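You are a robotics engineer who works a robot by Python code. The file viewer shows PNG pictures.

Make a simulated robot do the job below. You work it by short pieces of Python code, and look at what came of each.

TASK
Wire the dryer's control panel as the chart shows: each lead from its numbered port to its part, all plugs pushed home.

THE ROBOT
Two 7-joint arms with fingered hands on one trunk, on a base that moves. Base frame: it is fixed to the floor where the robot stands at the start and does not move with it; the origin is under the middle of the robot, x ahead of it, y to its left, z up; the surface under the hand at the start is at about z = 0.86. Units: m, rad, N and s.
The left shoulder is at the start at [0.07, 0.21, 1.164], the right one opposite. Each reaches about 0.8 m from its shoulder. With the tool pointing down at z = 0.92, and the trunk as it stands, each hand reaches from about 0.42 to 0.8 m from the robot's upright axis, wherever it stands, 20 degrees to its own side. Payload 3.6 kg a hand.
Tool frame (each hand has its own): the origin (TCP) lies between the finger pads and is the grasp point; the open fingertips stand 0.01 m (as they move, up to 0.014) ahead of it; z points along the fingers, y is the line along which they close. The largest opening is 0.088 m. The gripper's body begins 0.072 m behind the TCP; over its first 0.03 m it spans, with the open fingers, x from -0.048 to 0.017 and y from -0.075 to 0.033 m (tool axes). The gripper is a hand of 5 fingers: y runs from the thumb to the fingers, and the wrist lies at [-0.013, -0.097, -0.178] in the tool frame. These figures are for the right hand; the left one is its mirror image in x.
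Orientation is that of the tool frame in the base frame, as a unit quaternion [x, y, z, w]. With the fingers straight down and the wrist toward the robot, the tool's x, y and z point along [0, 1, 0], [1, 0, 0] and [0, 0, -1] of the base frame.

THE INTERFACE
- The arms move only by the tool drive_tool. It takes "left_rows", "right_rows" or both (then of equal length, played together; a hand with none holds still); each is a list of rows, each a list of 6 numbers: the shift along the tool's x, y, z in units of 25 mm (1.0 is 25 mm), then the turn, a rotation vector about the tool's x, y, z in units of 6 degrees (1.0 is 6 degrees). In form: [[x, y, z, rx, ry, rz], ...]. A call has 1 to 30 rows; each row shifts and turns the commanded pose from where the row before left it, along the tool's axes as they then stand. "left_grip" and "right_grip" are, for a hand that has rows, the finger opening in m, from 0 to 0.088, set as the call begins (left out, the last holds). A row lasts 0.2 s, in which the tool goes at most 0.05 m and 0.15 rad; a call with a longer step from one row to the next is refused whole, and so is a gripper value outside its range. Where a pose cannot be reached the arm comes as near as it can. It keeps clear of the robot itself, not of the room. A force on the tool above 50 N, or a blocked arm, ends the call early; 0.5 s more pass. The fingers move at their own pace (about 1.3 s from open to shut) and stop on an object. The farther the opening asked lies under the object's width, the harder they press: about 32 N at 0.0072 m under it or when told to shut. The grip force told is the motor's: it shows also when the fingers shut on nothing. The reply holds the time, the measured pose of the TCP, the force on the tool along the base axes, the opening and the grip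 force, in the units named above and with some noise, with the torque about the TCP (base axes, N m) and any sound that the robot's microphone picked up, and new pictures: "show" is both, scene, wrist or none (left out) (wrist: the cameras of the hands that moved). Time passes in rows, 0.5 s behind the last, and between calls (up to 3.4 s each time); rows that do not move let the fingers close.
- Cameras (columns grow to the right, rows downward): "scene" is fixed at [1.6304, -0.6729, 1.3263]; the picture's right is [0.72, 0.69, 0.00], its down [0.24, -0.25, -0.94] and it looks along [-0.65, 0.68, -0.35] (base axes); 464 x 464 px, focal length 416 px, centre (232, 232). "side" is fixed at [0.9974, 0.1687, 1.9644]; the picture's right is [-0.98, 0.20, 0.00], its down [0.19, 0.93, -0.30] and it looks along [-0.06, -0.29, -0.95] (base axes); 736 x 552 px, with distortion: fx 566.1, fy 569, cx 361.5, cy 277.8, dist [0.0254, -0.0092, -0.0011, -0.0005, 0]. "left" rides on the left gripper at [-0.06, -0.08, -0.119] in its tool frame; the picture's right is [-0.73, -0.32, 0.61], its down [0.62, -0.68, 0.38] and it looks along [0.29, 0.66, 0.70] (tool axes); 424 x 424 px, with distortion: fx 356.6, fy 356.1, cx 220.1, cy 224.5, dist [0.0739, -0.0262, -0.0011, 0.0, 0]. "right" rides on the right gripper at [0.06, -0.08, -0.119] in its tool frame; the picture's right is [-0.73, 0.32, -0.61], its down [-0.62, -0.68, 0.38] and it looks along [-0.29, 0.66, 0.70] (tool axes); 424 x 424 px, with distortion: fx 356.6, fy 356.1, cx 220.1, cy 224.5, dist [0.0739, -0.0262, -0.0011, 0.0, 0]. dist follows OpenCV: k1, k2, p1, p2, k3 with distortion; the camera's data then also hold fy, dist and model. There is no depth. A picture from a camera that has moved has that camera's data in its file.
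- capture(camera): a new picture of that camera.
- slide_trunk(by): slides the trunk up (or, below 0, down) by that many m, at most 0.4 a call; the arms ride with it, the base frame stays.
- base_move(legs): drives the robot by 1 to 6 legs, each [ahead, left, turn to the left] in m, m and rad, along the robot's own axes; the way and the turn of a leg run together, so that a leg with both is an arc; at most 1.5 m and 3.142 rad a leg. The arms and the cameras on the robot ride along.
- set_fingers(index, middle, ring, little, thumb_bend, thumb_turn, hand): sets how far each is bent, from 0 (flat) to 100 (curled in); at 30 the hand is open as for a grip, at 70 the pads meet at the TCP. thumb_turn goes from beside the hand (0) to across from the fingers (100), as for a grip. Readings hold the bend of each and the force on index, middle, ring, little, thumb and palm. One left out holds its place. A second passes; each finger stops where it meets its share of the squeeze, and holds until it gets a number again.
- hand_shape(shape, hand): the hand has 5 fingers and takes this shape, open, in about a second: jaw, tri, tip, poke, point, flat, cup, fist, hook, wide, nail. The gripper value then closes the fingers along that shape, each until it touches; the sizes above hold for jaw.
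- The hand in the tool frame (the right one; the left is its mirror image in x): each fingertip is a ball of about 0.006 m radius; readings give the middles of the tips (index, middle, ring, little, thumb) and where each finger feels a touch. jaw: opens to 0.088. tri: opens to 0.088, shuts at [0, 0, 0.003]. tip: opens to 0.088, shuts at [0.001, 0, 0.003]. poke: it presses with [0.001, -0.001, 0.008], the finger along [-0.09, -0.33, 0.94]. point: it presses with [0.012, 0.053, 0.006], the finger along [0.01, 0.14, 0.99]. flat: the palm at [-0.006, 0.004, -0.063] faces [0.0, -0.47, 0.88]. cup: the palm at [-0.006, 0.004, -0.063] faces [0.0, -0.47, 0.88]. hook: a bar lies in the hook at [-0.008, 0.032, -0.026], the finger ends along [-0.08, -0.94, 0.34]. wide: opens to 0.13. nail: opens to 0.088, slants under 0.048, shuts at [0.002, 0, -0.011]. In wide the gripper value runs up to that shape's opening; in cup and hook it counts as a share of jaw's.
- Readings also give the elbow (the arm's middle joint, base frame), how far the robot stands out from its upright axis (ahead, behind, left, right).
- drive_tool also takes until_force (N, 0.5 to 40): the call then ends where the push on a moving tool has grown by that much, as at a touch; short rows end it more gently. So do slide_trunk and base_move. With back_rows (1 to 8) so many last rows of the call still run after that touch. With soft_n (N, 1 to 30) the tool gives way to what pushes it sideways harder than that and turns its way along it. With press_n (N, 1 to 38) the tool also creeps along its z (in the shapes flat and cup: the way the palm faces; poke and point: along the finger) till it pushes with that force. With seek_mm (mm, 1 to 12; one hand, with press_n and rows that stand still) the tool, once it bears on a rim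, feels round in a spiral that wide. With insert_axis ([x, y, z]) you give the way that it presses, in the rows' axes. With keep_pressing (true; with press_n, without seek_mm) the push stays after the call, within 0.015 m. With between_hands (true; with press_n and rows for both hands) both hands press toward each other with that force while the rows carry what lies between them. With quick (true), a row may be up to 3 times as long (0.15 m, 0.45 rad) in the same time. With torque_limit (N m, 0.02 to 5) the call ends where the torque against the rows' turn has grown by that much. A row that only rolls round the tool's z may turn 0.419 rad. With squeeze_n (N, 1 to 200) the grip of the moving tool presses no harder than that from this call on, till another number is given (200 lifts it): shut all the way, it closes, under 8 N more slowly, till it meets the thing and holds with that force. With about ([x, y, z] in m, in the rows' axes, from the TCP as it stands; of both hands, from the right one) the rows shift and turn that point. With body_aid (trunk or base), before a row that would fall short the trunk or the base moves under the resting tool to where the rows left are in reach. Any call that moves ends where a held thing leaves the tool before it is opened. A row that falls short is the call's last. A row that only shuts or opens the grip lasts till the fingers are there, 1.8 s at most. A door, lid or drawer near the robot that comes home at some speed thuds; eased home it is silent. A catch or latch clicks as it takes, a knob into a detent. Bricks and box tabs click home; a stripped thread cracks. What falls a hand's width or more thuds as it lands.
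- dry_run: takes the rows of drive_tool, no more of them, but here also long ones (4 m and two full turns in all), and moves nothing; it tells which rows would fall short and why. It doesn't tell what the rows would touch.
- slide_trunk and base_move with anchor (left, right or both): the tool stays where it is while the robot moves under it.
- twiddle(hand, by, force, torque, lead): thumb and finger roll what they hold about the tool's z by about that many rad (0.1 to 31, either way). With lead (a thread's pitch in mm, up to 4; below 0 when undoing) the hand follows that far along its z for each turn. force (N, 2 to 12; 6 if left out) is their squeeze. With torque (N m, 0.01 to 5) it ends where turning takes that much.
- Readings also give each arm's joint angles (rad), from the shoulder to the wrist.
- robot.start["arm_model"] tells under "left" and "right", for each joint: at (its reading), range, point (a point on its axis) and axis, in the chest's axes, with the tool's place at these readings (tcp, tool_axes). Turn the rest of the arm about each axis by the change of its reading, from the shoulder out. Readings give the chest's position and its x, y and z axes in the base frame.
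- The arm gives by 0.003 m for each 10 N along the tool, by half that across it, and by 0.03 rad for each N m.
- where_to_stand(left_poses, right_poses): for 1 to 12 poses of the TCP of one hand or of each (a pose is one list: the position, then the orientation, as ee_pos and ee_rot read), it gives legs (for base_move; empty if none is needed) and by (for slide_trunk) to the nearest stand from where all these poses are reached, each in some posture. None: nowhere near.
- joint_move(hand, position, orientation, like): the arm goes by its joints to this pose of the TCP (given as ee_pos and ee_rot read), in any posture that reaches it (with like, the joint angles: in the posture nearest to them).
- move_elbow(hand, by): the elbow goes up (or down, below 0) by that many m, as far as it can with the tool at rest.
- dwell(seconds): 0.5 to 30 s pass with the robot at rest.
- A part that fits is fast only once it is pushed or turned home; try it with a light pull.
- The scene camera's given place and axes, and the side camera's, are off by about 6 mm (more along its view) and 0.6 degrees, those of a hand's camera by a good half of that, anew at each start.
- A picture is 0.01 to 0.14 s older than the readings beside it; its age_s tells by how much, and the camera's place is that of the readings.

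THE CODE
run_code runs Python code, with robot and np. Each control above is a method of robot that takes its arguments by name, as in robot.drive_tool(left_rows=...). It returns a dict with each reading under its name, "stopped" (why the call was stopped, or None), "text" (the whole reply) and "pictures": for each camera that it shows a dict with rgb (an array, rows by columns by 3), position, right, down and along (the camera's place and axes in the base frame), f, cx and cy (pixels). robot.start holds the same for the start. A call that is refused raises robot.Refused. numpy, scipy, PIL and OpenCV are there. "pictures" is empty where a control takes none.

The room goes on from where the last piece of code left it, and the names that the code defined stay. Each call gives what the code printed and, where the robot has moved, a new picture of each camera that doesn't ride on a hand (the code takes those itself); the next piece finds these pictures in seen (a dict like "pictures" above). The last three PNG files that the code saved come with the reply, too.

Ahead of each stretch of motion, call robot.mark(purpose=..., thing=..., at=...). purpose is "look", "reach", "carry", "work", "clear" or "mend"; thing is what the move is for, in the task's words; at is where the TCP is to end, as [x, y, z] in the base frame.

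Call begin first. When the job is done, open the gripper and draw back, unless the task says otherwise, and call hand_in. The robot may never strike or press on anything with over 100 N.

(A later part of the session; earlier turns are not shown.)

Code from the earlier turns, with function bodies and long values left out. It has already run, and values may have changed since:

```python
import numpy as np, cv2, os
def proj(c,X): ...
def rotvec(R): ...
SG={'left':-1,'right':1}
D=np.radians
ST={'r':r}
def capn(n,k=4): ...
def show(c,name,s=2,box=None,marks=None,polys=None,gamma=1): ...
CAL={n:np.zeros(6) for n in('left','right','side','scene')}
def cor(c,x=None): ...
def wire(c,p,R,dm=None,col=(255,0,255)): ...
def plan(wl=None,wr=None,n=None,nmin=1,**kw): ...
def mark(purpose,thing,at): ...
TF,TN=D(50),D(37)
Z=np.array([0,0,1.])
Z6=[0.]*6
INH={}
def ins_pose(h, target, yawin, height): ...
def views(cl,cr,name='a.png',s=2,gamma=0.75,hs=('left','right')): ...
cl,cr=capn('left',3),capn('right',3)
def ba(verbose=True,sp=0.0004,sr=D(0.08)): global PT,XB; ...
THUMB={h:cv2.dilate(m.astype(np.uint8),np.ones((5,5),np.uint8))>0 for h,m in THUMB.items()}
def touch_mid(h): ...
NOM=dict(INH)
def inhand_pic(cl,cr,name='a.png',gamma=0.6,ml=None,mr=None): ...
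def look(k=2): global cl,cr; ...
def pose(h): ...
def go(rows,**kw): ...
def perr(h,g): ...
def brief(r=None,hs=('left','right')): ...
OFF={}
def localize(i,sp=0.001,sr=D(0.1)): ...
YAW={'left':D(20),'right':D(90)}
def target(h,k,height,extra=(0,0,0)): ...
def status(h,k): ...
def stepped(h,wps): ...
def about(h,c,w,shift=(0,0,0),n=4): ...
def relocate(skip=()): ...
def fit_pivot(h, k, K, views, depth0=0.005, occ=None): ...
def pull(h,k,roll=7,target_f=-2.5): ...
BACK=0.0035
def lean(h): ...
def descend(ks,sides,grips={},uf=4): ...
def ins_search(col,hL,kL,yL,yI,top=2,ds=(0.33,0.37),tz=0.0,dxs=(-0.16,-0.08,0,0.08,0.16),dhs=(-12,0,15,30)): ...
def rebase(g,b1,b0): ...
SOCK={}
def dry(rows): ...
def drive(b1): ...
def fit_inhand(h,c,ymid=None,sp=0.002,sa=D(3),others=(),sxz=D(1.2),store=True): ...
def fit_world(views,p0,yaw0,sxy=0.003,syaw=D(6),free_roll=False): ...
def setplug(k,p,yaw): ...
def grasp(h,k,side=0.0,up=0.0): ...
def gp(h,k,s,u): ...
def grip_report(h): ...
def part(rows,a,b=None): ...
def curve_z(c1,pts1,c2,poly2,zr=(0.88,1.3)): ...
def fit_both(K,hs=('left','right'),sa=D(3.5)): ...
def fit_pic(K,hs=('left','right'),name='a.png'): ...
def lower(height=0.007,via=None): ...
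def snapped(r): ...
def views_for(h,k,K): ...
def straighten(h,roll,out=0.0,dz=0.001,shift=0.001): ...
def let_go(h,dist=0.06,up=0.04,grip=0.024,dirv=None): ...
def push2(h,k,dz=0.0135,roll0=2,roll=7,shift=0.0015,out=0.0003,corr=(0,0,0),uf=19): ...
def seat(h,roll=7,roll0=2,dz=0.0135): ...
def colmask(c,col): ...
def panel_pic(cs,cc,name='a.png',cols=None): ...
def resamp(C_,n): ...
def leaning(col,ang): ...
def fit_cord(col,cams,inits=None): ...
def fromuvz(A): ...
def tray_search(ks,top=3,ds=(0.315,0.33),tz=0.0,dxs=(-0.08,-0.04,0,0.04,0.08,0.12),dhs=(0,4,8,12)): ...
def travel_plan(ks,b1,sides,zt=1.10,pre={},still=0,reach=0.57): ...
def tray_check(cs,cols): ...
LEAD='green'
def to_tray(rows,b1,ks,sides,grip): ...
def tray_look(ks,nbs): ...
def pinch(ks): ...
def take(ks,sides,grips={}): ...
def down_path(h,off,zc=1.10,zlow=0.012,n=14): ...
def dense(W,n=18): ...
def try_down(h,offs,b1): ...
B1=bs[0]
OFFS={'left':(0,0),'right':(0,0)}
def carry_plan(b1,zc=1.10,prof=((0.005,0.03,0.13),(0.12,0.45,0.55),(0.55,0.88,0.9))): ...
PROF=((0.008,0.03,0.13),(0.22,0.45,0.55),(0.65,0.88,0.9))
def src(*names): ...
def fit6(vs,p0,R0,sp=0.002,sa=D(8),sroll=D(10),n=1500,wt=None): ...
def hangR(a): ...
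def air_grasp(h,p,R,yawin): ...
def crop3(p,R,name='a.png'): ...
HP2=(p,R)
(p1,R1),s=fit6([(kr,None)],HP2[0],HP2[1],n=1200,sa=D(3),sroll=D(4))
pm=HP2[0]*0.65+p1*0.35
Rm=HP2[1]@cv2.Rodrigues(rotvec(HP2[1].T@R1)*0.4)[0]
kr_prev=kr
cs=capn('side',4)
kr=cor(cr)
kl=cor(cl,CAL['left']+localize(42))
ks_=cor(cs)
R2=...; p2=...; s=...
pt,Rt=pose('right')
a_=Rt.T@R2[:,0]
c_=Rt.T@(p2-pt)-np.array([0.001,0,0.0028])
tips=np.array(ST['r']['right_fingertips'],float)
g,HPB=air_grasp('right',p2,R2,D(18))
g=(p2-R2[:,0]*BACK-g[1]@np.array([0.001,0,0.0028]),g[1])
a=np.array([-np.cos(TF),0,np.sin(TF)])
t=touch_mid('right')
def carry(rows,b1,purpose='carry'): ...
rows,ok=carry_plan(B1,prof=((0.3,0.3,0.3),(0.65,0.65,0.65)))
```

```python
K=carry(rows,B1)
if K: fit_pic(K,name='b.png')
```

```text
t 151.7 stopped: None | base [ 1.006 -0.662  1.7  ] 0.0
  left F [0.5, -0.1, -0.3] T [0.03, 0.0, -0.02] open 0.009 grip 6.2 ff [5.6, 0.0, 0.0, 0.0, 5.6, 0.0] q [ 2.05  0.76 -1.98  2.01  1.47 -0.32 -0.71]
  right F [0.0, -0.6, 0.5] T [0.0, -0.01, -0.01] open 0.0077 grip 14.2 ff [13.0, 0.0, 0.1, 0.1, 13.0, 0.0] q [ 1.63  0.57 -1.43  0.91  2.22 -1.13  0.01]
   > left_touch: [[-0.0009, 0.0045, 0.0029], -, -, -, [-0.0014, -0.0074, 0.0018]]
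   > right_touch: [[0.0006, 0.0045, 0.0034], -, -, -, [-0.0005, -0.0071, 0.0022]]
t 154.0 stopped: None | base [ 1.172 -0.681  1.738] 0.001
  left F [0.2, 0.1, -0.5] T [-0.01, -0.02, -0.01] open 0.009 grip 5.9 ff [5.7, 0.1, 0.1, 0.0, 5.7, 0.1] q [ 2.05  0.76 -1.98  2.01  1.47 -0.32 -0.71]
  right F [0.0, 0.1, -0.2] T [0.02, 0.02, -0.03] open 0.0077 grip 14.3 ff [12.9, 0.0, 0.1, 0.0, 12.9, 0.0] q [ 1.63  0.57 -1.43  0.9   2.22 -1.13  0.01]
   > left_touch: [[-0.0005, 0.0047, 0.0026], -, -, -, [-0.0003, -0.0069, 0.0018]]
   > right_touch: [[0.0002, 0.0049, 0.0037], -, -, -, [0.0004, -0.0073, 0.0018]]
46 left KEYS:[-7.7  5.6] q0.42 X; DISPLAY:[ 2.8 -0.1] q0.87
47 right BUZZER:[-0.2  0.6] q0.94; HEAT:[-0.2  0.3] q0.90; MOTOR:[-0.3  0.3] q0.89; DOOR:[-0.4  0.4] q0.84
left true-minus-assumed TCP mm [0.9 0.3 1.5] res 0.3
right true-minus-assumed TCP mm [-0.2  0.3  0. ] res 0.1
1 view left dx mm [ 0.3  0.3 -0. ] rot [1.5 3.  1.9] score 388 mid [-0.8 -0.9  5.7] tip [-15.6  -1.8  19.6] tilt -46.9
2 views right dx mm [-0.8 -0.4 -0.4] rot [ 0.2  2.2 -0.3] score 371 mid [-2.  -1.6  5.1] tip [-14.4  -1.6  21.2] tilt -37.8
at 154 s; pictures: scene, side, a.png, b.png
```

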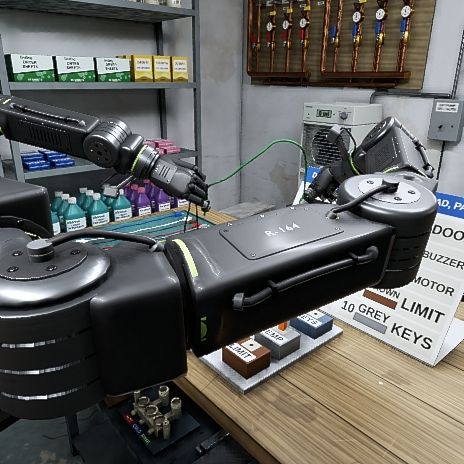

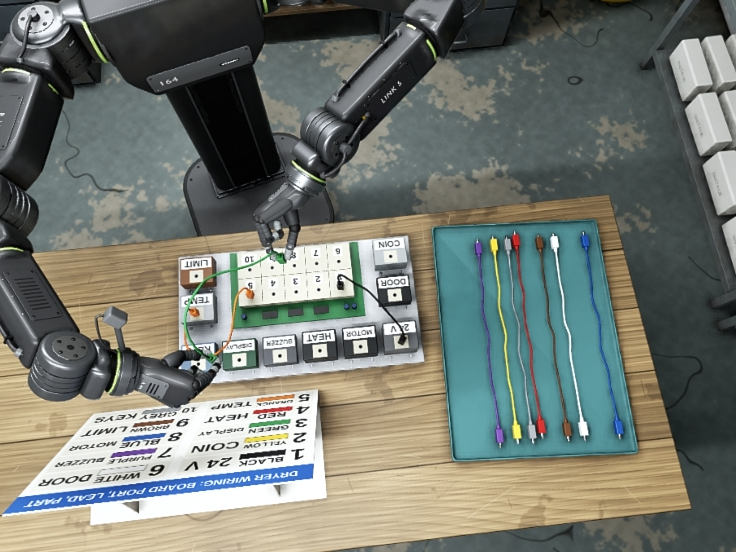

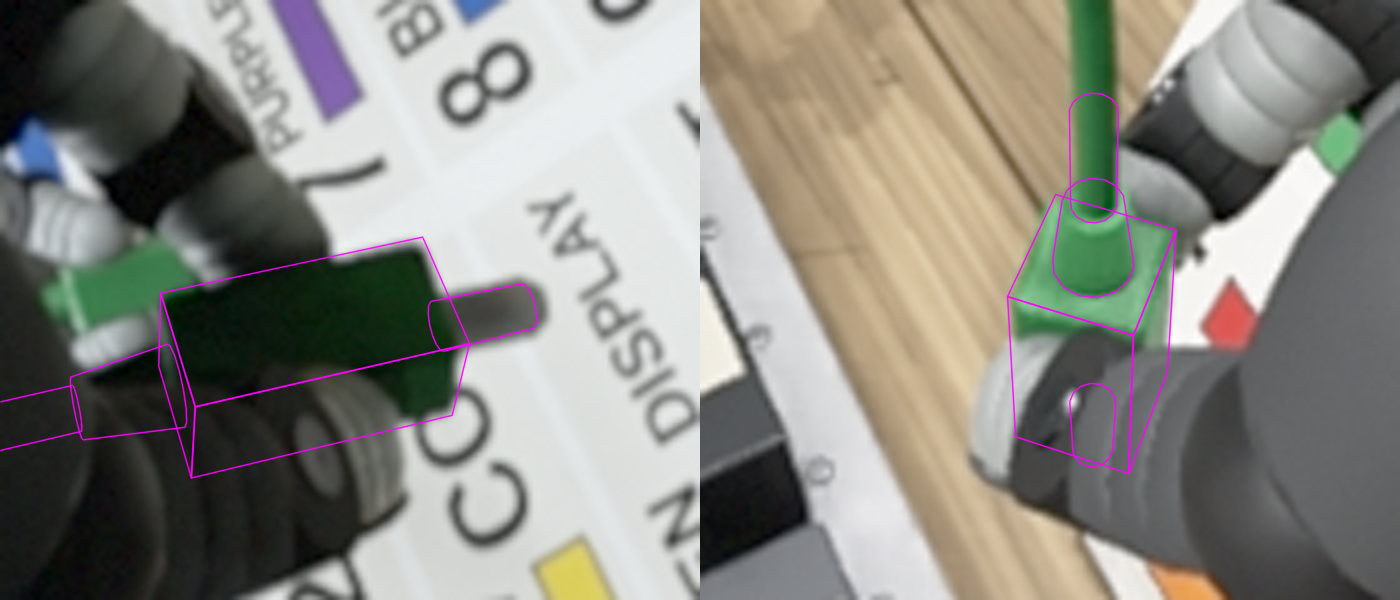

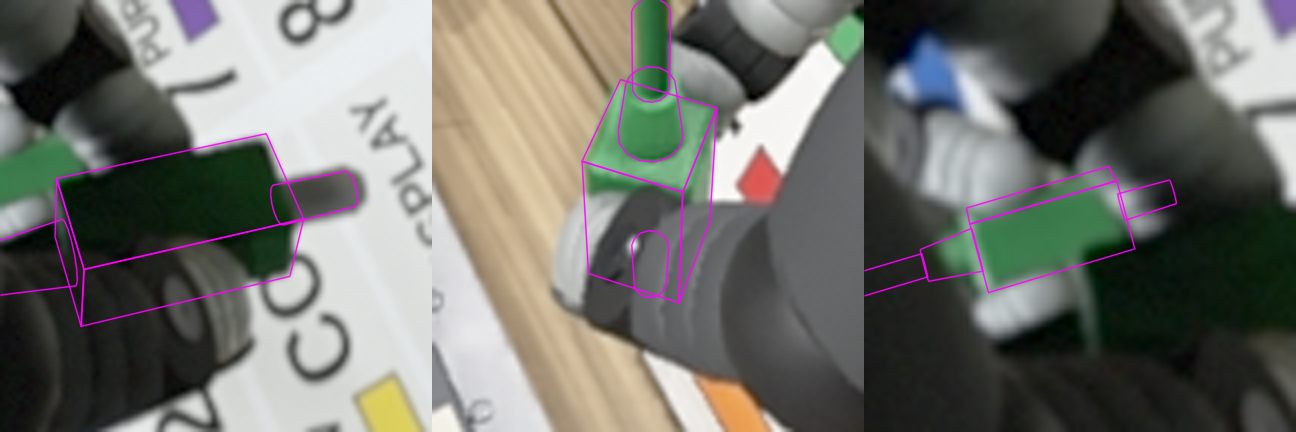

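```python
mark('carry','green lead',target('right','DISPLAY',0.007)[0])
dp=down_path('right',OFFS['right'])
def lower(height=0.007,via=None):
    G={h:target(h,SOCK[h],height) for h in INH};W={h:(list(via[h]) if via and h in via else [(G[h][0]+Z*0.02,G[h][1])])+[G[h]] for h in G}
    rows=plan(W.get('left'),W.get('right'),v=0.025);r=go(rows);brief();K=relocate([SOCK[h] for h in INH if abs(INH[h][1][0,0])<0.7 and INH[h][1][0,0]*SG[h]<0]);fit_both(K,list(INH))
    for h in INH:status(h,SOCK[h])
    fit_pic(K,list(INH));return K
K=lower(via={'right':[dp[1]]})
views(cl,cr,'b.png')
```

```text
t 156.6 stopped: None | base [ 1.173 -0.682  1.738] -0.0
  left F [1.4, -0.3, 0.3] T [-0.01, 0.02, -0.01] open 0.0082 grip 6.2 ff [5.7, 0.0, 0.1, 0.1, 5.8, 0.0] q [ 1.58  0.73 -1.94  1.9   1.01 -0.22 -0.54]
  right F [0.1, 0.7, 0.2] T [-0.03, 0.02, 0.02] open 0.0069 grip 14.6 ff [13.0, 0.1, 0.0, 0.0, 13.0, 0.1] q [ 1.32  0.66 -1.45  1.13  2.13 -0.84 -0.1 ]
   > left_touch: [[-0.0009, 0.0051, 0.0027], -, -, -, [-0.0011, -0.0064, 0.0034]]
   > right_touch: [[0.001, 0.0052, 0.003], -, -, -, [0.0004, -0.0073, 0.0024]]
48 left 2:[4.8 0.1] q0.92; 3:[ 3.4 -0.2] q0.81; 4:[ 2.7 -0.5] q0.82; 7:[ 6.8 -0.1] q0.92; 8:[ 4.5 -0.7] q0.94; 9:[ 3.2 -0.7] q0.88; 10:[ 2.5 -0.7] q0.81
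49 right BUZZER:[-1.8  1.4] q0.92; HEAT:[-1.4  1.5] q0.86; MOTOR:[-1.1  1.6] q0.82
left true-minus-assumed TCP mm [0.7 0.5 1.2] res 0.3
right true-minus-assumed TCP mm [0.2 1.1 0.8] res 0.2
1 view left dx mm [-0.2 -0.1  0.8] rot [ 0.5 -1.4  0.9] score 264 mid [-1.6 -0.8  6.5] tip [-17.4  -1.1  19.2] tilt -51.3
1 view right dx mm [-0.4  0.2 -0.8] rot [-0.3  2.7  0.2] score 199 mid [-1.5 -0.9  4.7] tip [-13.9  -0.8  20.8] tilt -37.3
left 3 tip-hole mm [ 1.9 -1.   5. ] axis [ 0.018 -0.078 -0.997]
right DISPLAY tip-hole mm [-0.3  1.3  6.2] axis [-0.009 -0.005 -1.   ]
at 157 s; pictures: scene, side, a.png, b.png
```

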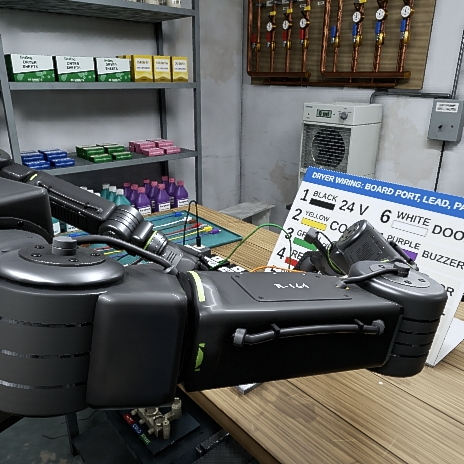

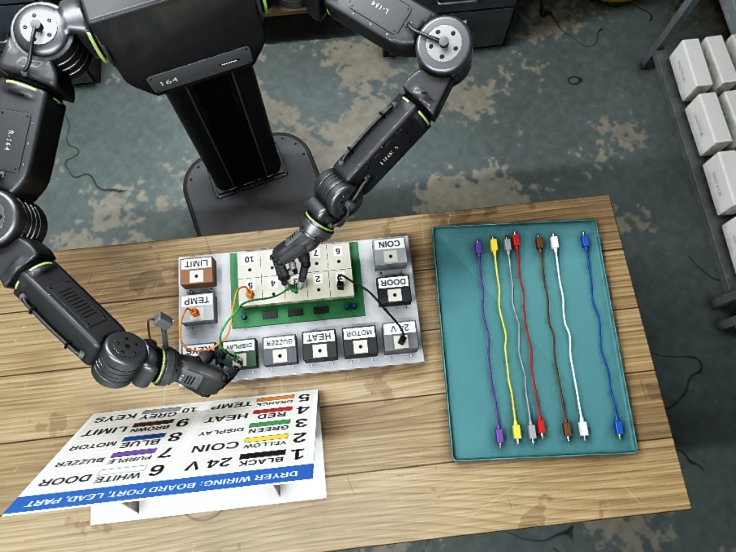

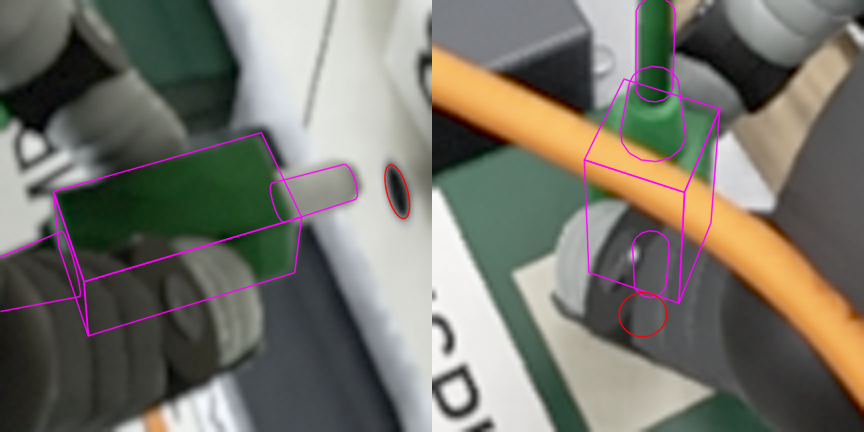

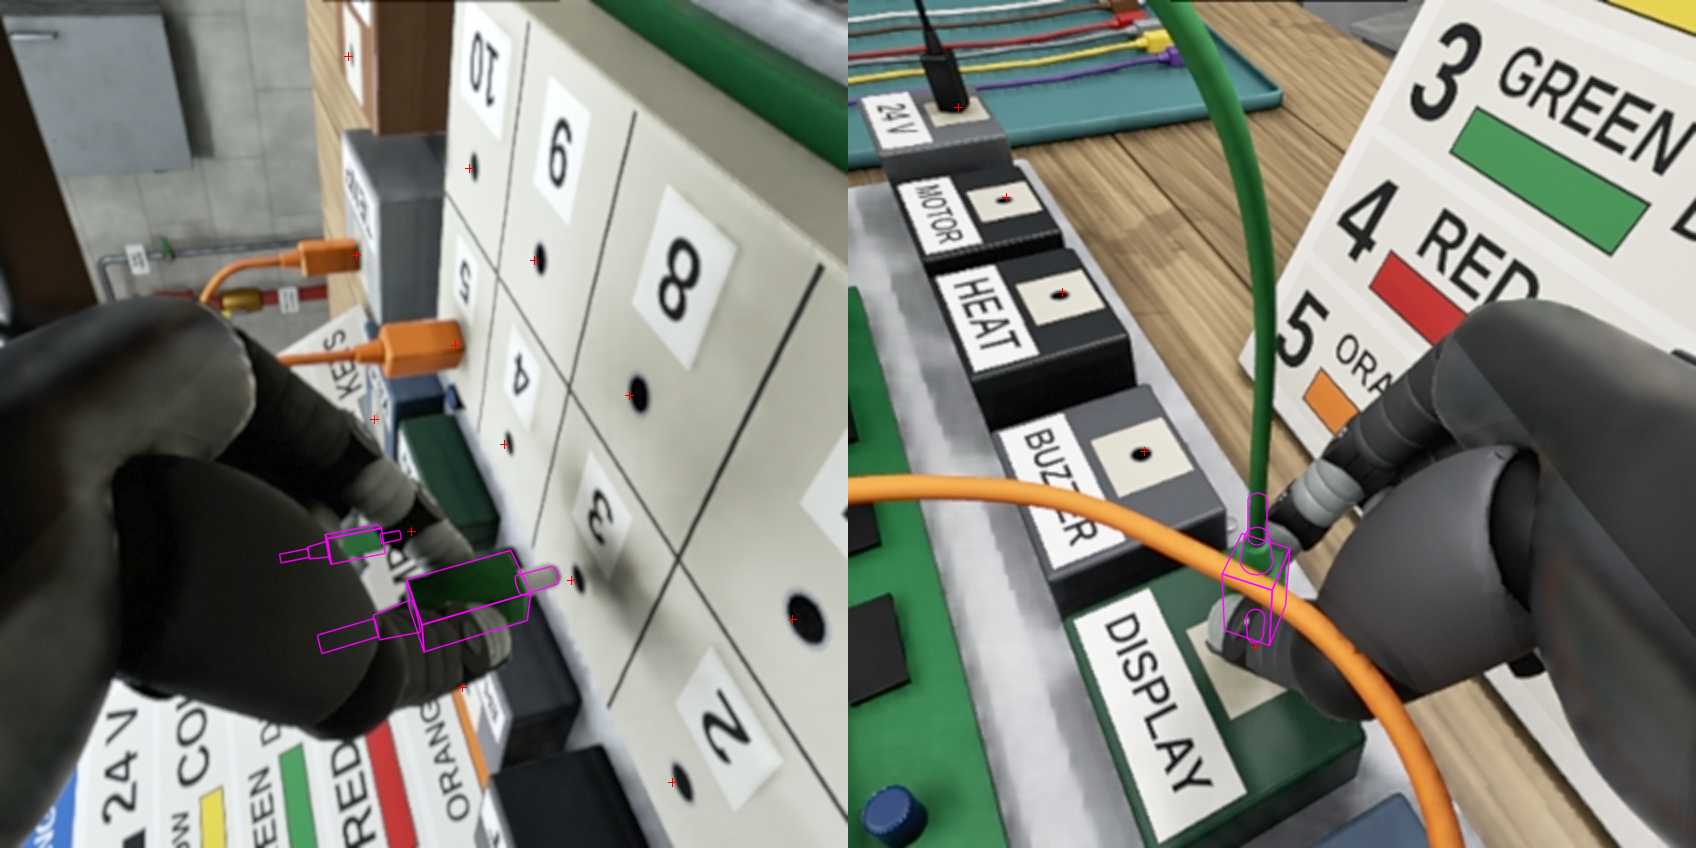

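```python
def push2(h,k,dz=0.0135,roll0=2,roll=7,shift=0.0015,out=0.0003,corr=(0,0,0),uf=19):
    p,R=pose(h);y=R[:,1].copy();y[2]=0;y/=np.linalg.norm(y);ax=np.cross(y,Z);l=lean(h);c=PT[k]-OFF[h];cr_=np.array(corr,float).copy();cr_[2]=0;wps=[]
    for a,b in[(0,0)]+[(f/6,0) for f in range(1,7)]+[(1,f/5) for f in range(1,6)]:
        Q=cv2.Rodrigues(ax*D(roll0*a+roll*b))[0];wps.append((c+Q@(p-c)-Z*(dz*a+0.001*b)-y*shift*(a+b)/2+(l*out-cr_)*a,Q@R))
    r=go(stepped(h,wps),until_force=uf,squeeze_n=200,**{h+'_grip':0.0});brief(hs=[h]);print('tips',r[h+'_fingertips'][0],r[h+'_fingertips'][4]);return r
s=seat('left');print('snap',s)
```

```text
t 158.8 stopped: stopped in row 6 (left hand): the force on the tool changed by as much as was asked; the commanded pose now lies on the row's line, as far along as the tool got | base [ 1.173 -0.682  1.738] -0.0
  left F [-0.4, 0.7, 1.4] T [0.01, 0.04, 0.03] open 0.0077 grip 13.5 ff [11.9, 0.0, 0.0, 0.0, 12.3, 0.0] q [ 1.44  0.76 -1.82  1.92  0.83 -0.27 -0.52]
   > left_touch: [[-0.0023, 0.0066, 0.0024], -, -, -, [-0.0005, -0.0061, 0.0016]]
   > right_touch: [[0.0007, 0.0043, 0.0031], -, -, -, [0.0001, -0.0062, 0.0021]]
   > stopped in row 6 (left hand): the force on the tool changed by as much as was asked; the commanded pose now lies on the row's line, as far along as the tool got
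left 3 tip-hole mm [ 0.8 -1.3 -2.9] axis [-0.001 -0.001 -1.   ]
50 left 2:[ 1.3 -0. ] q0.87; 4:[ 0.3 -0.7] q0.76; 7:[ 1.8 -1. ] q0.90; 8:[ 0.7 -1.4] q0.91; 9:[ 0.1 -1.6] q0.83; 10:[ 0.  -1.4] q0.75
51 right BUZZER:[-1.5  1.3] q0.92; HEAT:[-1.1  1.4] q0.87; MOTOR:[-0.9  1.5] q0.83
left true-minus-assumed TCP mm [0.4 0.8 0.1] res 0.2
right true-minus-assumed TCP mm [0.2 0.9 0.8] res 0.2
1 view left dx mm [ 1.2 -0.1 -0.4] rot [0.8 2.6 0.8] score 313 mid [-0.2  0.   6.1] tip [-15.4  -0.7  19.5] tilt -48.6
left 3 tip-hole mm [ 1.1  0.5 -2.7] axis [-0.016  0.046 -0.999]
left grip point over hole mm [ 1.5 -0.6 21.6]
t 162.3 stopped: None | base [ 1.173 -0.684  1.738] -0.0
  left F [0.1, -1.9, 16.4] T [0.03, -0.07, -0.05] open 0.0093 grip 32.1 ff [26.2, 0.0, 0.0, 0.1, 27.5, 0.0] q [ 1.38  0.79 -1.83  1.86  0.85 -0.05 -0.51]
   > left_touch: [[0.0, 0.0118, 0.0026], -, -, -, [0.0034, 0.0012, 0.0002]]
   > right_touch: [[0.0017, 0.0051, 0.0027], -, -, -, [0.0004, -0.0076, 0.0022]]
tips [-0.0004, 0.0137, 0.004] [0.0043, -0.0023, -0.0014]
52 left 7:[ 7.7 -1.7] q0.68
53 right BUZZER:[-3.4  2.5] q0.93; HEAT:[-2.9  2.2] q0.87; MOTOR:[-2.6  1.8] q0.81
left true-minus-assumed TCP mm [0.1 0.4 1.9] res 0.1
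right true-minus-assumed TCP mm [0.1 2.2 0.9] res 0.2
lean to index 3.9 deg, toward wrist 7.0 deg, depth 4.3 mm, spin 11, score 240
snap False
at 163 s; pictures: scene, side, a.png
```

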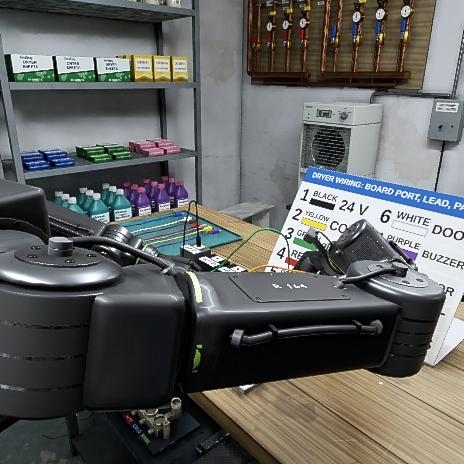

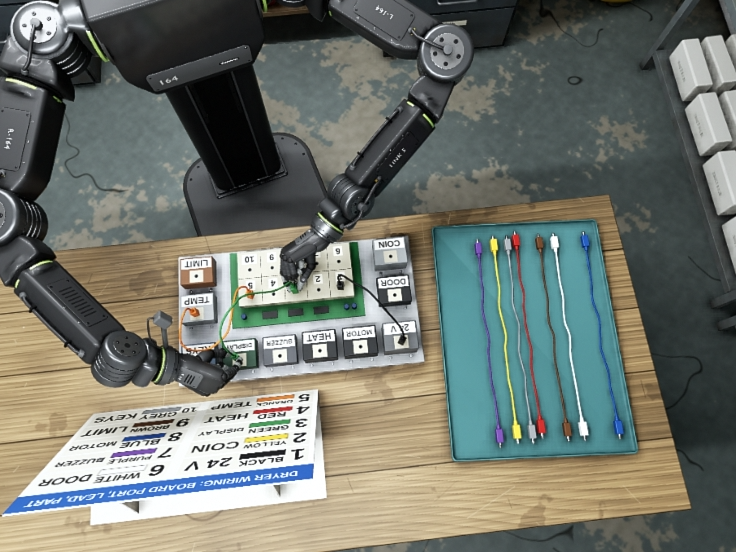

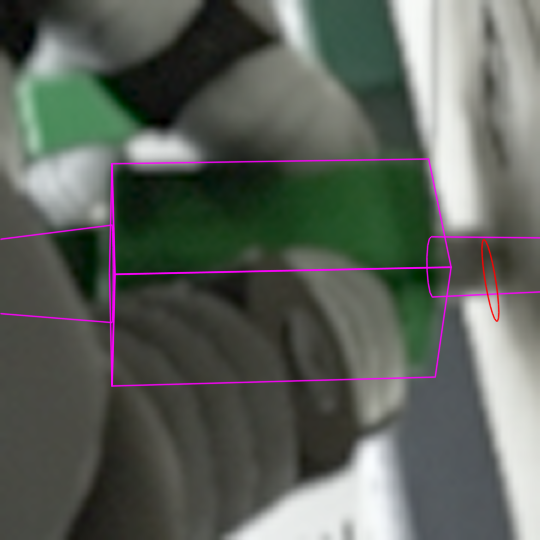

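```python
s=straighten('left',roll=4,out=-0.003,dz=0.0005,shift=0.0008);print('snap',s)
```

```text
t 164.0 stopped: None | base [ 1.173 -0.684  1.738] -0.001
  left F [-0.9, -2.5, 11.0] T [-0.01, 0.0, 0.0] open 0.0098 grip 32.4 ff [26.7, 0.0, 0.1, 0.0, 28.0, 0.1] q [ 1.39  0.79 -1.87  1.83  0.87  0.04 -0.49]
   > left_touch: [[-0.0001, 0.0125, 0.0031], -, -, -, [-0.0019, -0.0004, 0.0005]]
   > right_touch: [[0.0011, 0.0053, 0.0026], -, -, -, [-0.0003, -0.0069, 0.0021]]
   > heard: snap
tips [0.0003, 0.0144, 0.0031] [-0.0025, -0.0034, -0.0002]
54 left 
55 right BUZZER:[-3.4  2.4] q0.92; HEAT:[-3.   2.1] q0.86; MOTOR:[-2.5  1.8] q0.81
left no holes seen
right true-minus-assumed TCP mm [0.1 2.2 0.9] res 0.2
lean to index -4.0 deg, toward wrist -4.8 deg, depth 9.3 mm, spin -4, score 178
snap True
at 164 s; pictures: scene, side, a.png
```

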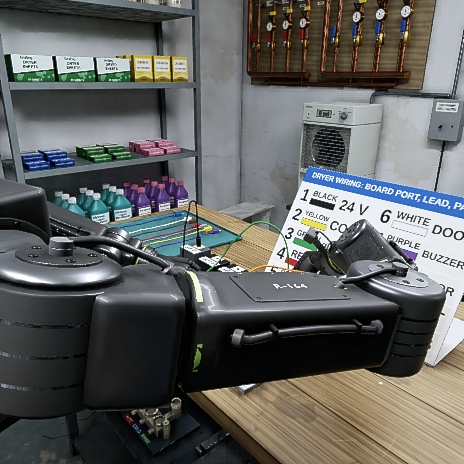

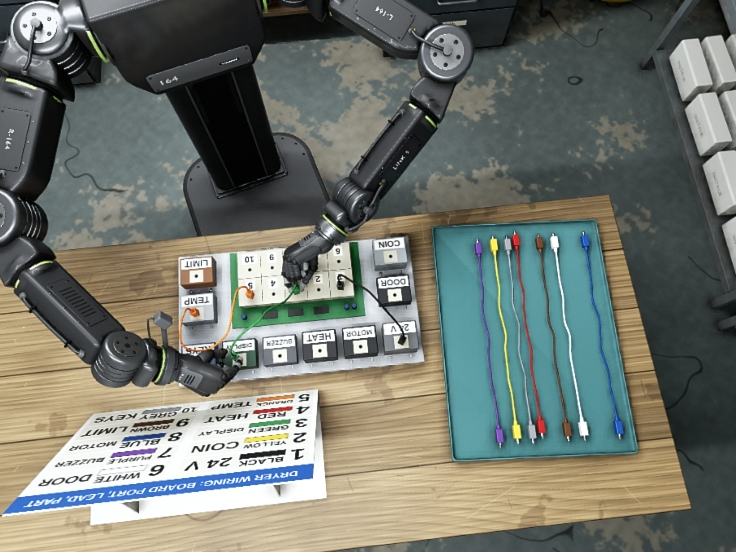

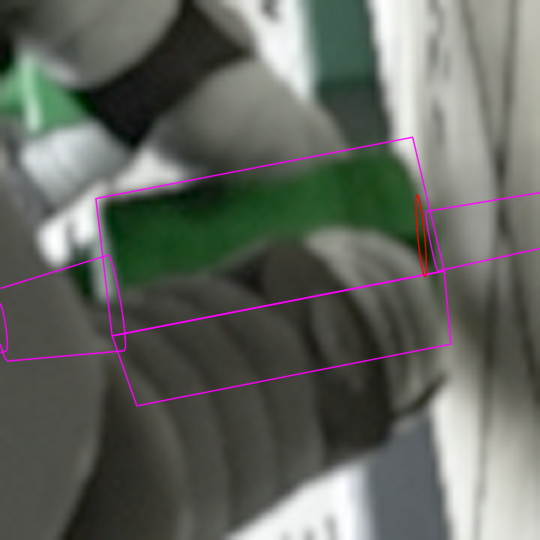

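```python
r=pull('left','3',roll=9)
K=relocate(['3']);fit_both(K,['right']);status('right','DISPLAY');fit_pic(K,['right'],name='b.png')
fit_pivot('left','3',K,['left'],depth0=0.0085)
views(cl,cr,'c.png')
```

```text
t 166.2 stopped: None | base [ 1.173 -0.681  1.738] -0.001
  left F [-0.3, 0.0, -9.2] T [-0.03, 0.11, -0.03] open 0.0106 grip 32.1 ff [21.9, 0.0, 0.0, 0.0, 23.4, 0.0] q [ 1.45  0.77 -1.86  1.88  0.84 -0.15 -0.5 ]
   > left_touch: [[-0.0013, 0.0104, 0.0014], -, -, -, [-0.0054, -0.0005, 0.0012]]
   > right_touch: [[0.001, 0.0053, 0.0039], -, -, -, [-0.0001, -0.0077, 0.0016]]
tips [0.0001, 0.0118, 0.0028] [-0.0072, -0.0053, 0.0006]
56 left 2:[ 0.5 -1.7] q0.80; 7:[-0.1 -1.8] q0.89; 8:[ 0.6 -0.5] q0.86; 9:[1.  0.4] q0.71
57 right BUZZER:[0.5 0.1] q0.92; HEAT:[0.4 0.1] q0.86; MOTOR:[0.3 0.1] q0.81
left true-minus-assumed TCP mm [-0.7 -0.4  0.5] res 0.3
right true-minus-assumed TCP mm [-0.2 -0.2  0. ] res 0.0
1 view right dx mm [-0.3  0.1 -0.9] rot [-0.   2.2 -0.2] score 194 mid [-1.5 -1.1  4.6] tip [-13.9  -1.   20.6] tilt -37.8
right DISPLAY tip-hole mm [0.3 1.4 6.9] axis [-0.003  0.002 -1.   ]
lean to index -3.7 deg, toward wrist -8.4 deg, depth 8.2 mm, spin -10, score 217
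at 166 s; pictures: scene, side, b.png, a.png, c.png
```

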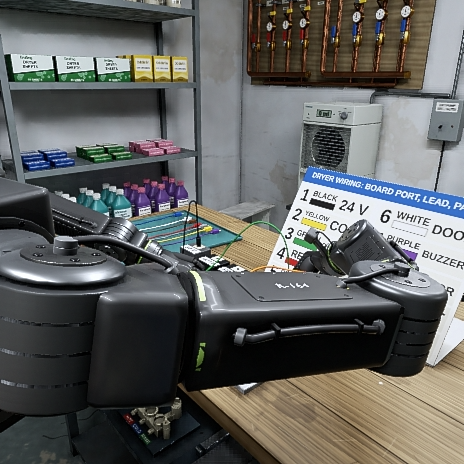

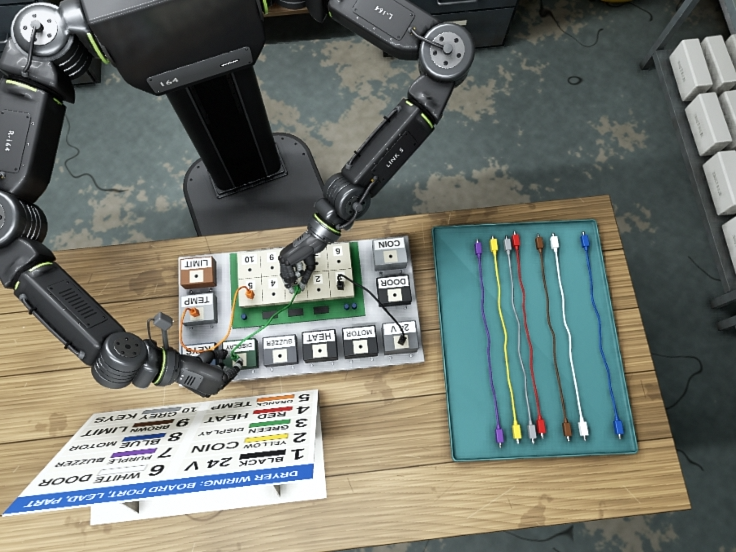

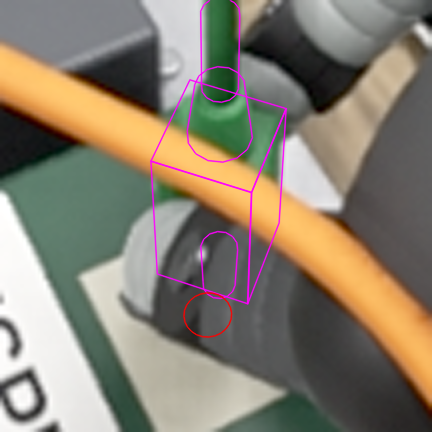

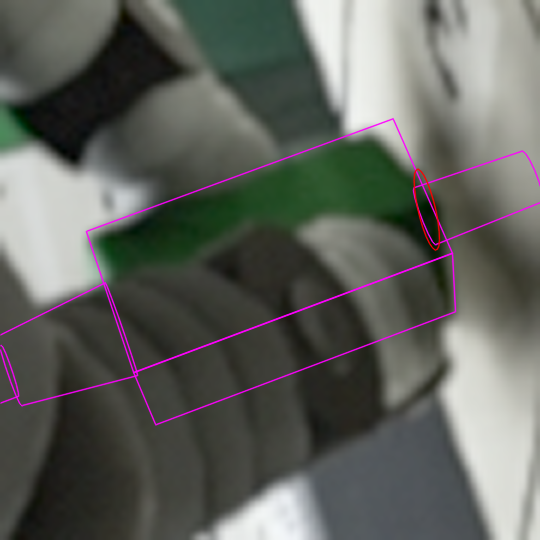

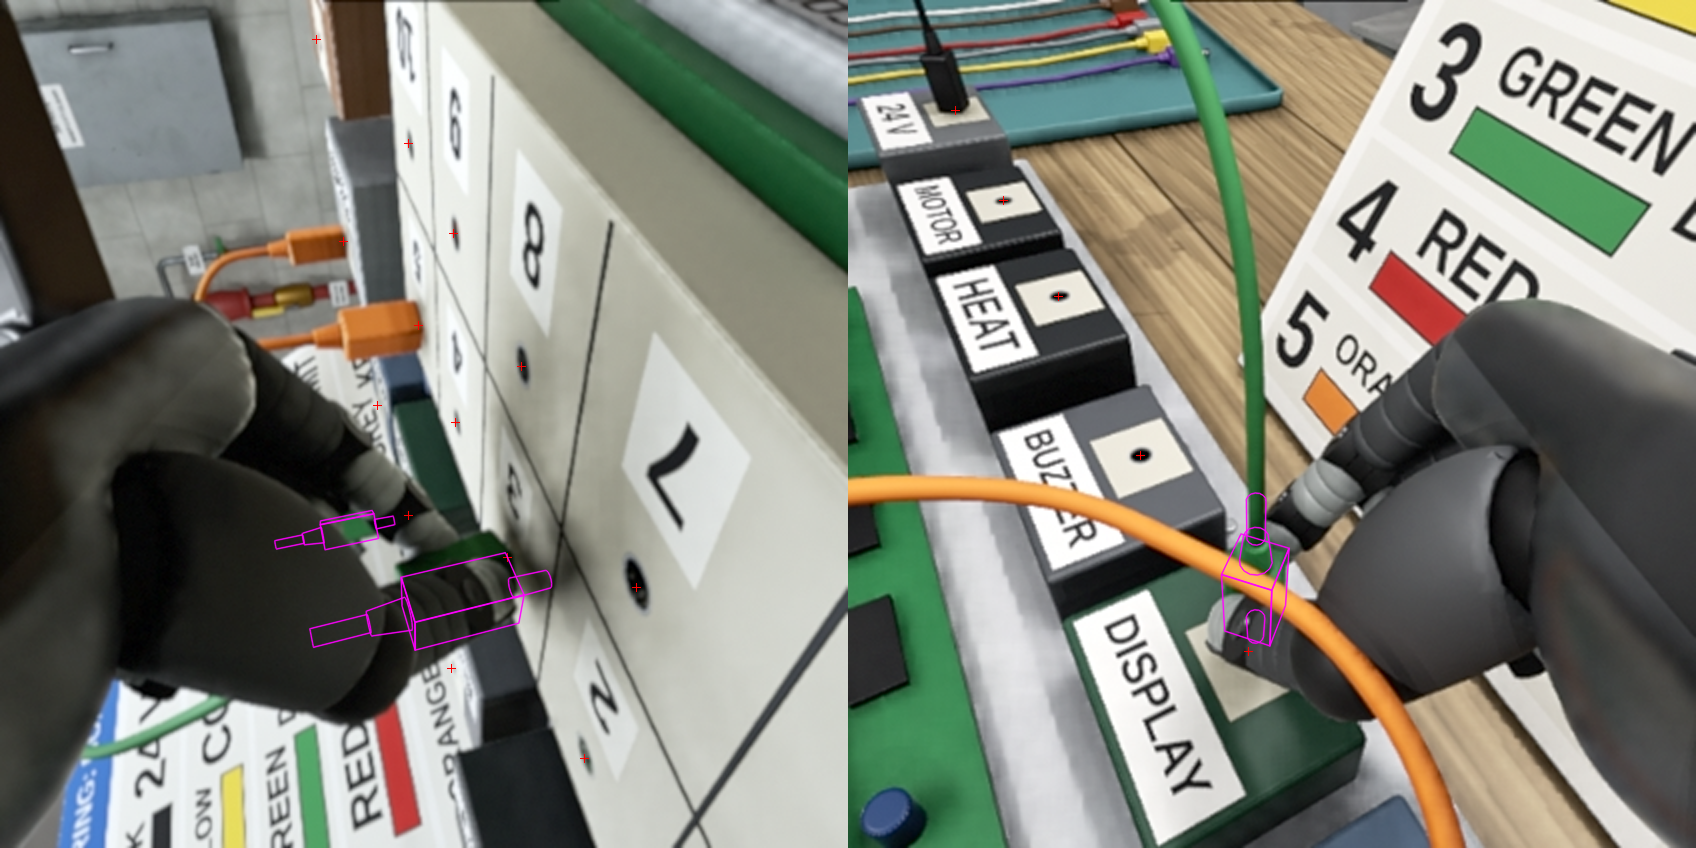

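```python
def pull(h,k,roll=7,target_f=-2.5,gain=0.00062):
    r=ST['r'];f=r[h+'_wrist_force'][2];y=pose(h)[1][:,1].copy();y[2]=0;y/=np.linalg.norm(y)
    r=go(about(h,PT[k]+Z*0.012,-np.cross(y,Z)*D(roll),Z*(f-target_f)*gain+y*0.0012,6),until_force=float(max(f,0)+4));brief(hs=[h]);print('tips',r[h+'_fingertips'][0],r[h+'_fingertips'][4]);return r
r=let_go('left',dist=0.05,up=0.035)
K=relocate(['DISPLAY']);fit_both(K,['right']);status('right','DISPLAY');fit_pic(K,['right'],name='b.png')
views(cl,cr,'c.png')
```

```text
t 169.1 stopped: None | base [ 1.174 -0.683  1.738] -0.001
  left F [-1.1, 0.6, 0.3] T [-0.01, 0.0, 0.01] open 0.0255 grip 0.2 ff [0.0, 0.1, 0.1, 0.1, 0.1, 0.0] q [ 1.44  0.92 -1.77  2.13  0.79 -0.3  -0.45]
   > right_touch: [[0.0012, 0.0055, 0.0029], -, -, -, [0.0005, -0.0067, 0.0021]]
58 left 2:[3.1 2.5] q0.84; 4:[1.5 0.3] q0.78; 7:[4.6 2.2] q0.91; 8:[2.8 0.4] q0.90; 9:[ 1.8 -0.4] q0.80; 10:[ 1.3 -0.8] q0.76; BUZZER:[1. 1.] q0.76
59 right BUZZER:[0.7 0.2] q0.92; HEAT:[0.6 0.1] q0.87; MOTOR:[0.5 0.2] q0.83
left true-minus-assumed TCP mm [1.7 1.3 0.2] res 0.1
right true-minus-assumed TCP mm [-0.3 -0.3  0.1] res 0.0
2 views right dx mm [-0.4 -1.1 -1.1] rot [ 0.3  3.1 -0.8] score 383 mid [-1.5 -1.7  4.4] tip [-13.7  -1.6  20.7] tilt -36.9
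right DISPLAY tip-hole mm [0.4 0.3 6.8] axis [-0.017 -0.005 -1.   ]
at 169 s; pictures: scene, side, b.png, c.png
```

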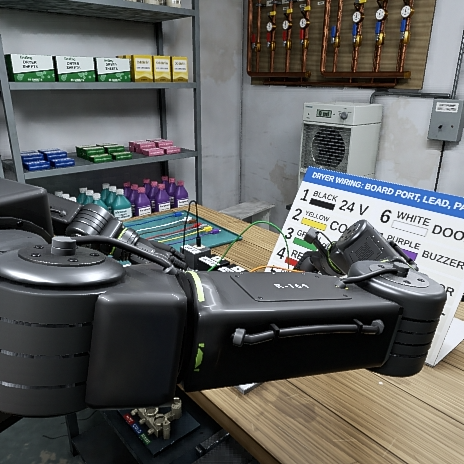

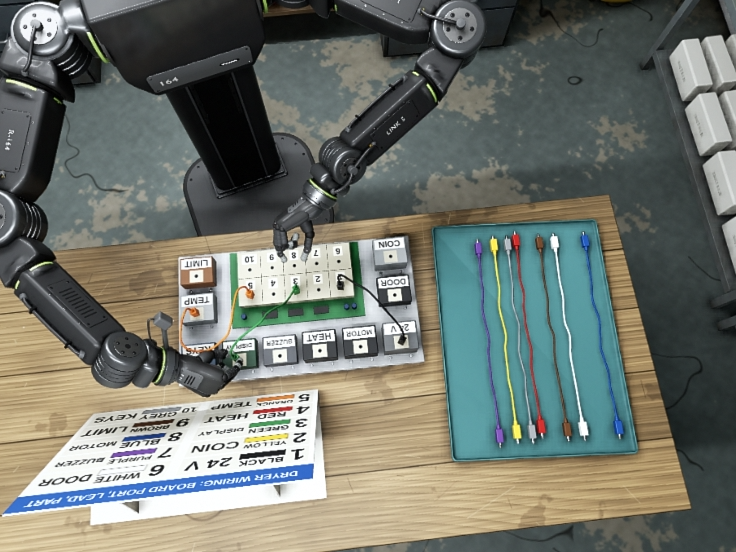

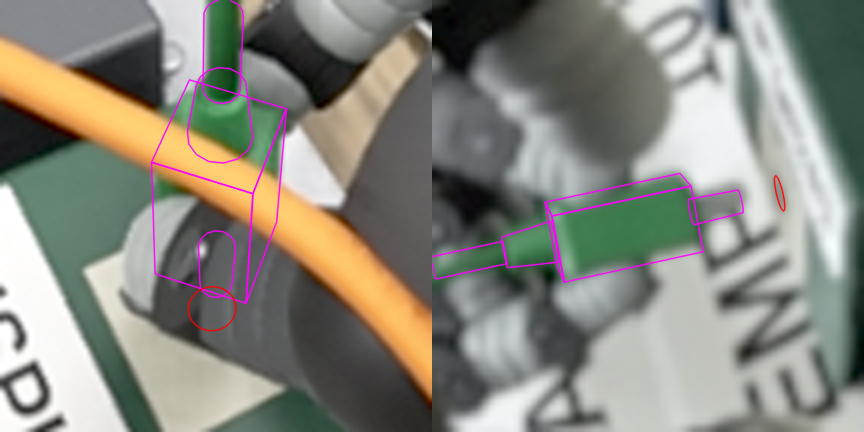

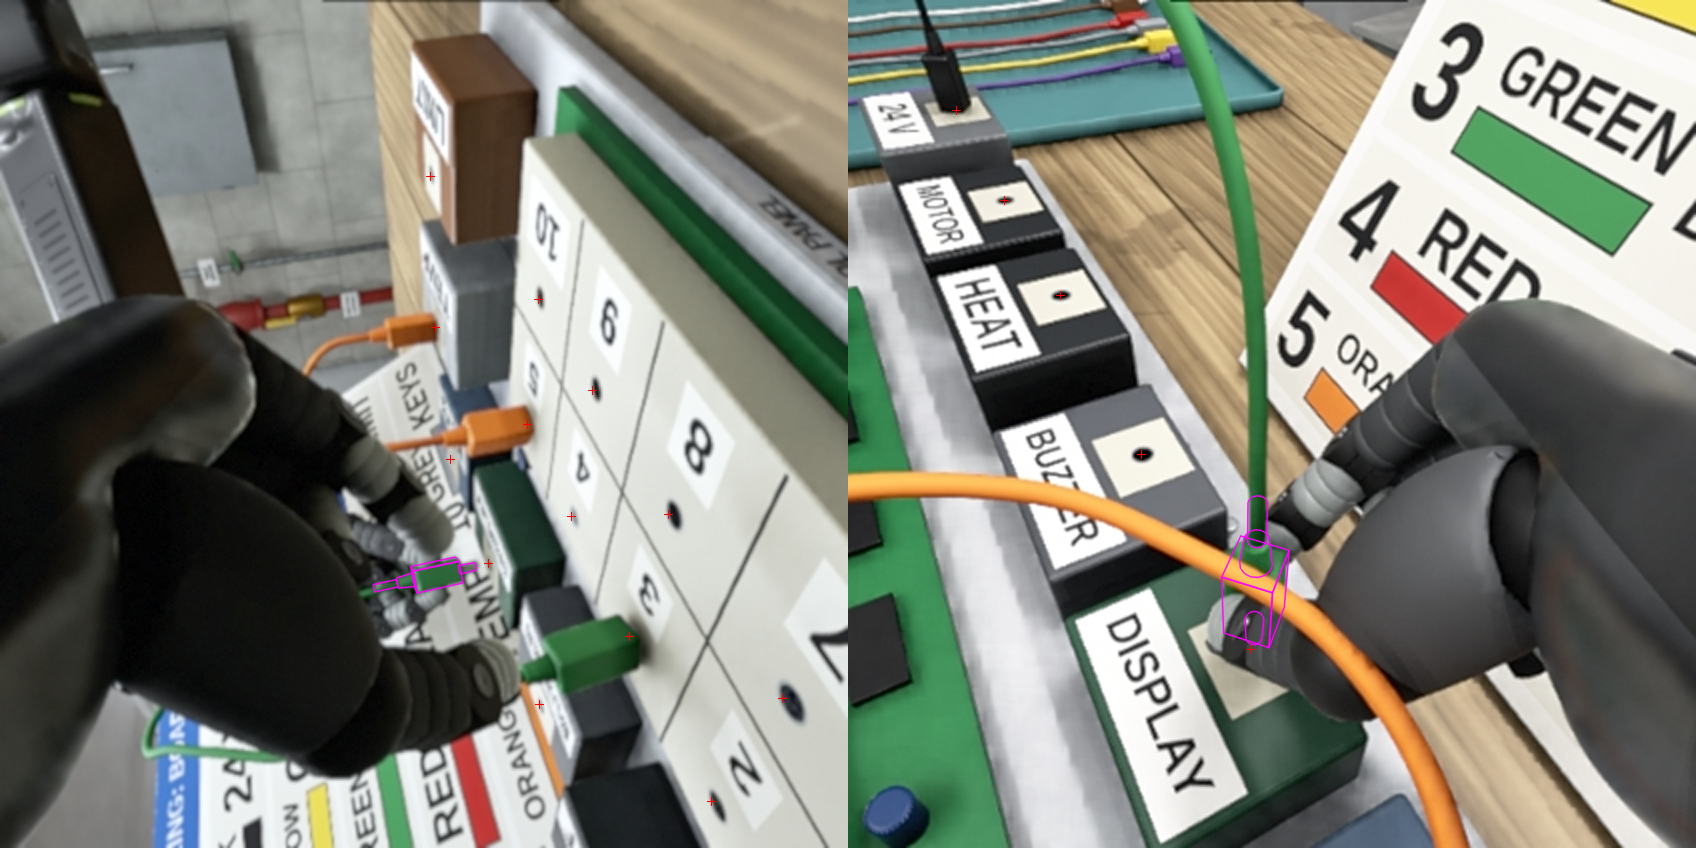

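```python
s=seat('right');print('snap',s)
```

```text
t 171.2 stopped: stopped in row 7 (right hand): the force on the tool changed by as much as was asked; the commanded pose now lies on the row's line, as far along as the tool got | base [ 1.174 -0.683  1.738] -0.001
  right F [-0.9, 1.1, 1.5] T [0.0, 0.0, -0.04] open 0.0068 grip 14.2 ff [13.4, 0.0, 0.0, 0.0, 12.7, 0.0] q [ 1.31  0.65 -1.46  1.12  2.11 -0.83 -0.09]
   > right_touch: [[0.0005, 0.0053, 0.0026], -, -, -, [-0.0004, -0.0073, 0.0021]]
   > stopped in row 7 (right hand): the force on the tool changed by as much as was asked; the commanded pose now lies on the row's line, as far along as the tool got
right DISPLAY tip-hole mm [-1.7 -1.3 -2.7] axis [ 0.003 -0.002 -1.   ]
60 left 2:[2.2 2.4] q0.82; 4:[0.9 0.1] q0.73; 7:[3.7 2.2] q0.91; 8:[2.1 0.4] q0.89; 9:[ 1.2 -0.4] q0.79; 10:[ 0.7 -0.8] q0.76
61 right BUZZER:[-1.9 -0.2] q0.93; HEAT:[-1.6 -0.3] q0.88; MOTOR:[-1.3 -0.3] q0.82
left true-minus-assumed TCP mm [ 1.7  1.4 -0.1] res 0.2
right true-minus-assumed TCP mm [ 0.6  0.8 -0.1] res 0.2
2 views right dx mm [ 0.3 -0.7 -0.4] rot [-0.1 -1.1 -0.3] score 399 mid [-1.2 -1.7  4. ] tip [-13.7  -1.5  20. ] tilt -38.0
right DISPLAY tip-hole mm [-0.6  0.2 -2.4] axis [ 0.015  0.014 -1.   ]
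right grip point over hole mm [-0.9 -0.2 21.9]
t 174.2 stopped: None | base [ 1.173 -0.684  1.738] -0.0
  right F [0.0, -1.4, 8.8] T [0.12, 0.14, 0.11] open 0.0061 grip 32.0 ff [26.1, 0.1, 0.1, 0.0, 29.2, 0.0] q [ 1.19  0.72 -1.35  1.21  2.14 -0.69 -0.26]
   > right_touch: [[0.0007, 0.0137, 0.0044], -, -, -, [0.007, 0.0032, -0.0011]]
tips [-0.0004, 0.0146, 0.0036] [0.0074, 0.0014, -0.002]
62 left 2:[1.7 1.1] q0.84; 4:[0.6 0.6] q0.79; 7:[1.9 0.8] q0.91; 8:[1.1 0.4] q0.91; 9:[0.5 0.3] q0.82; 10:[0.3 0.4] q0.76; BUZZER:[0.8 0.7] q0.80
63 right BUZZER:[-1.1 -0.8] q0.91; HEAT:[-0.8 -0.7] q0.86; MOTOR:[-0.6 -0.7] q0.78
left true-minus-assumed TCP mm [0.6 0.1 0.2] res 0.3
right true-minus-assumed TCP mm [ 0.5  0.3 -0.3] res 0.2
lean to index 13.2 deg, toward wrist -3.5 deg, depth 3.7 mm, spin -4, score 312
snap False
at 174 s; pictures: scene, side, a.png
```

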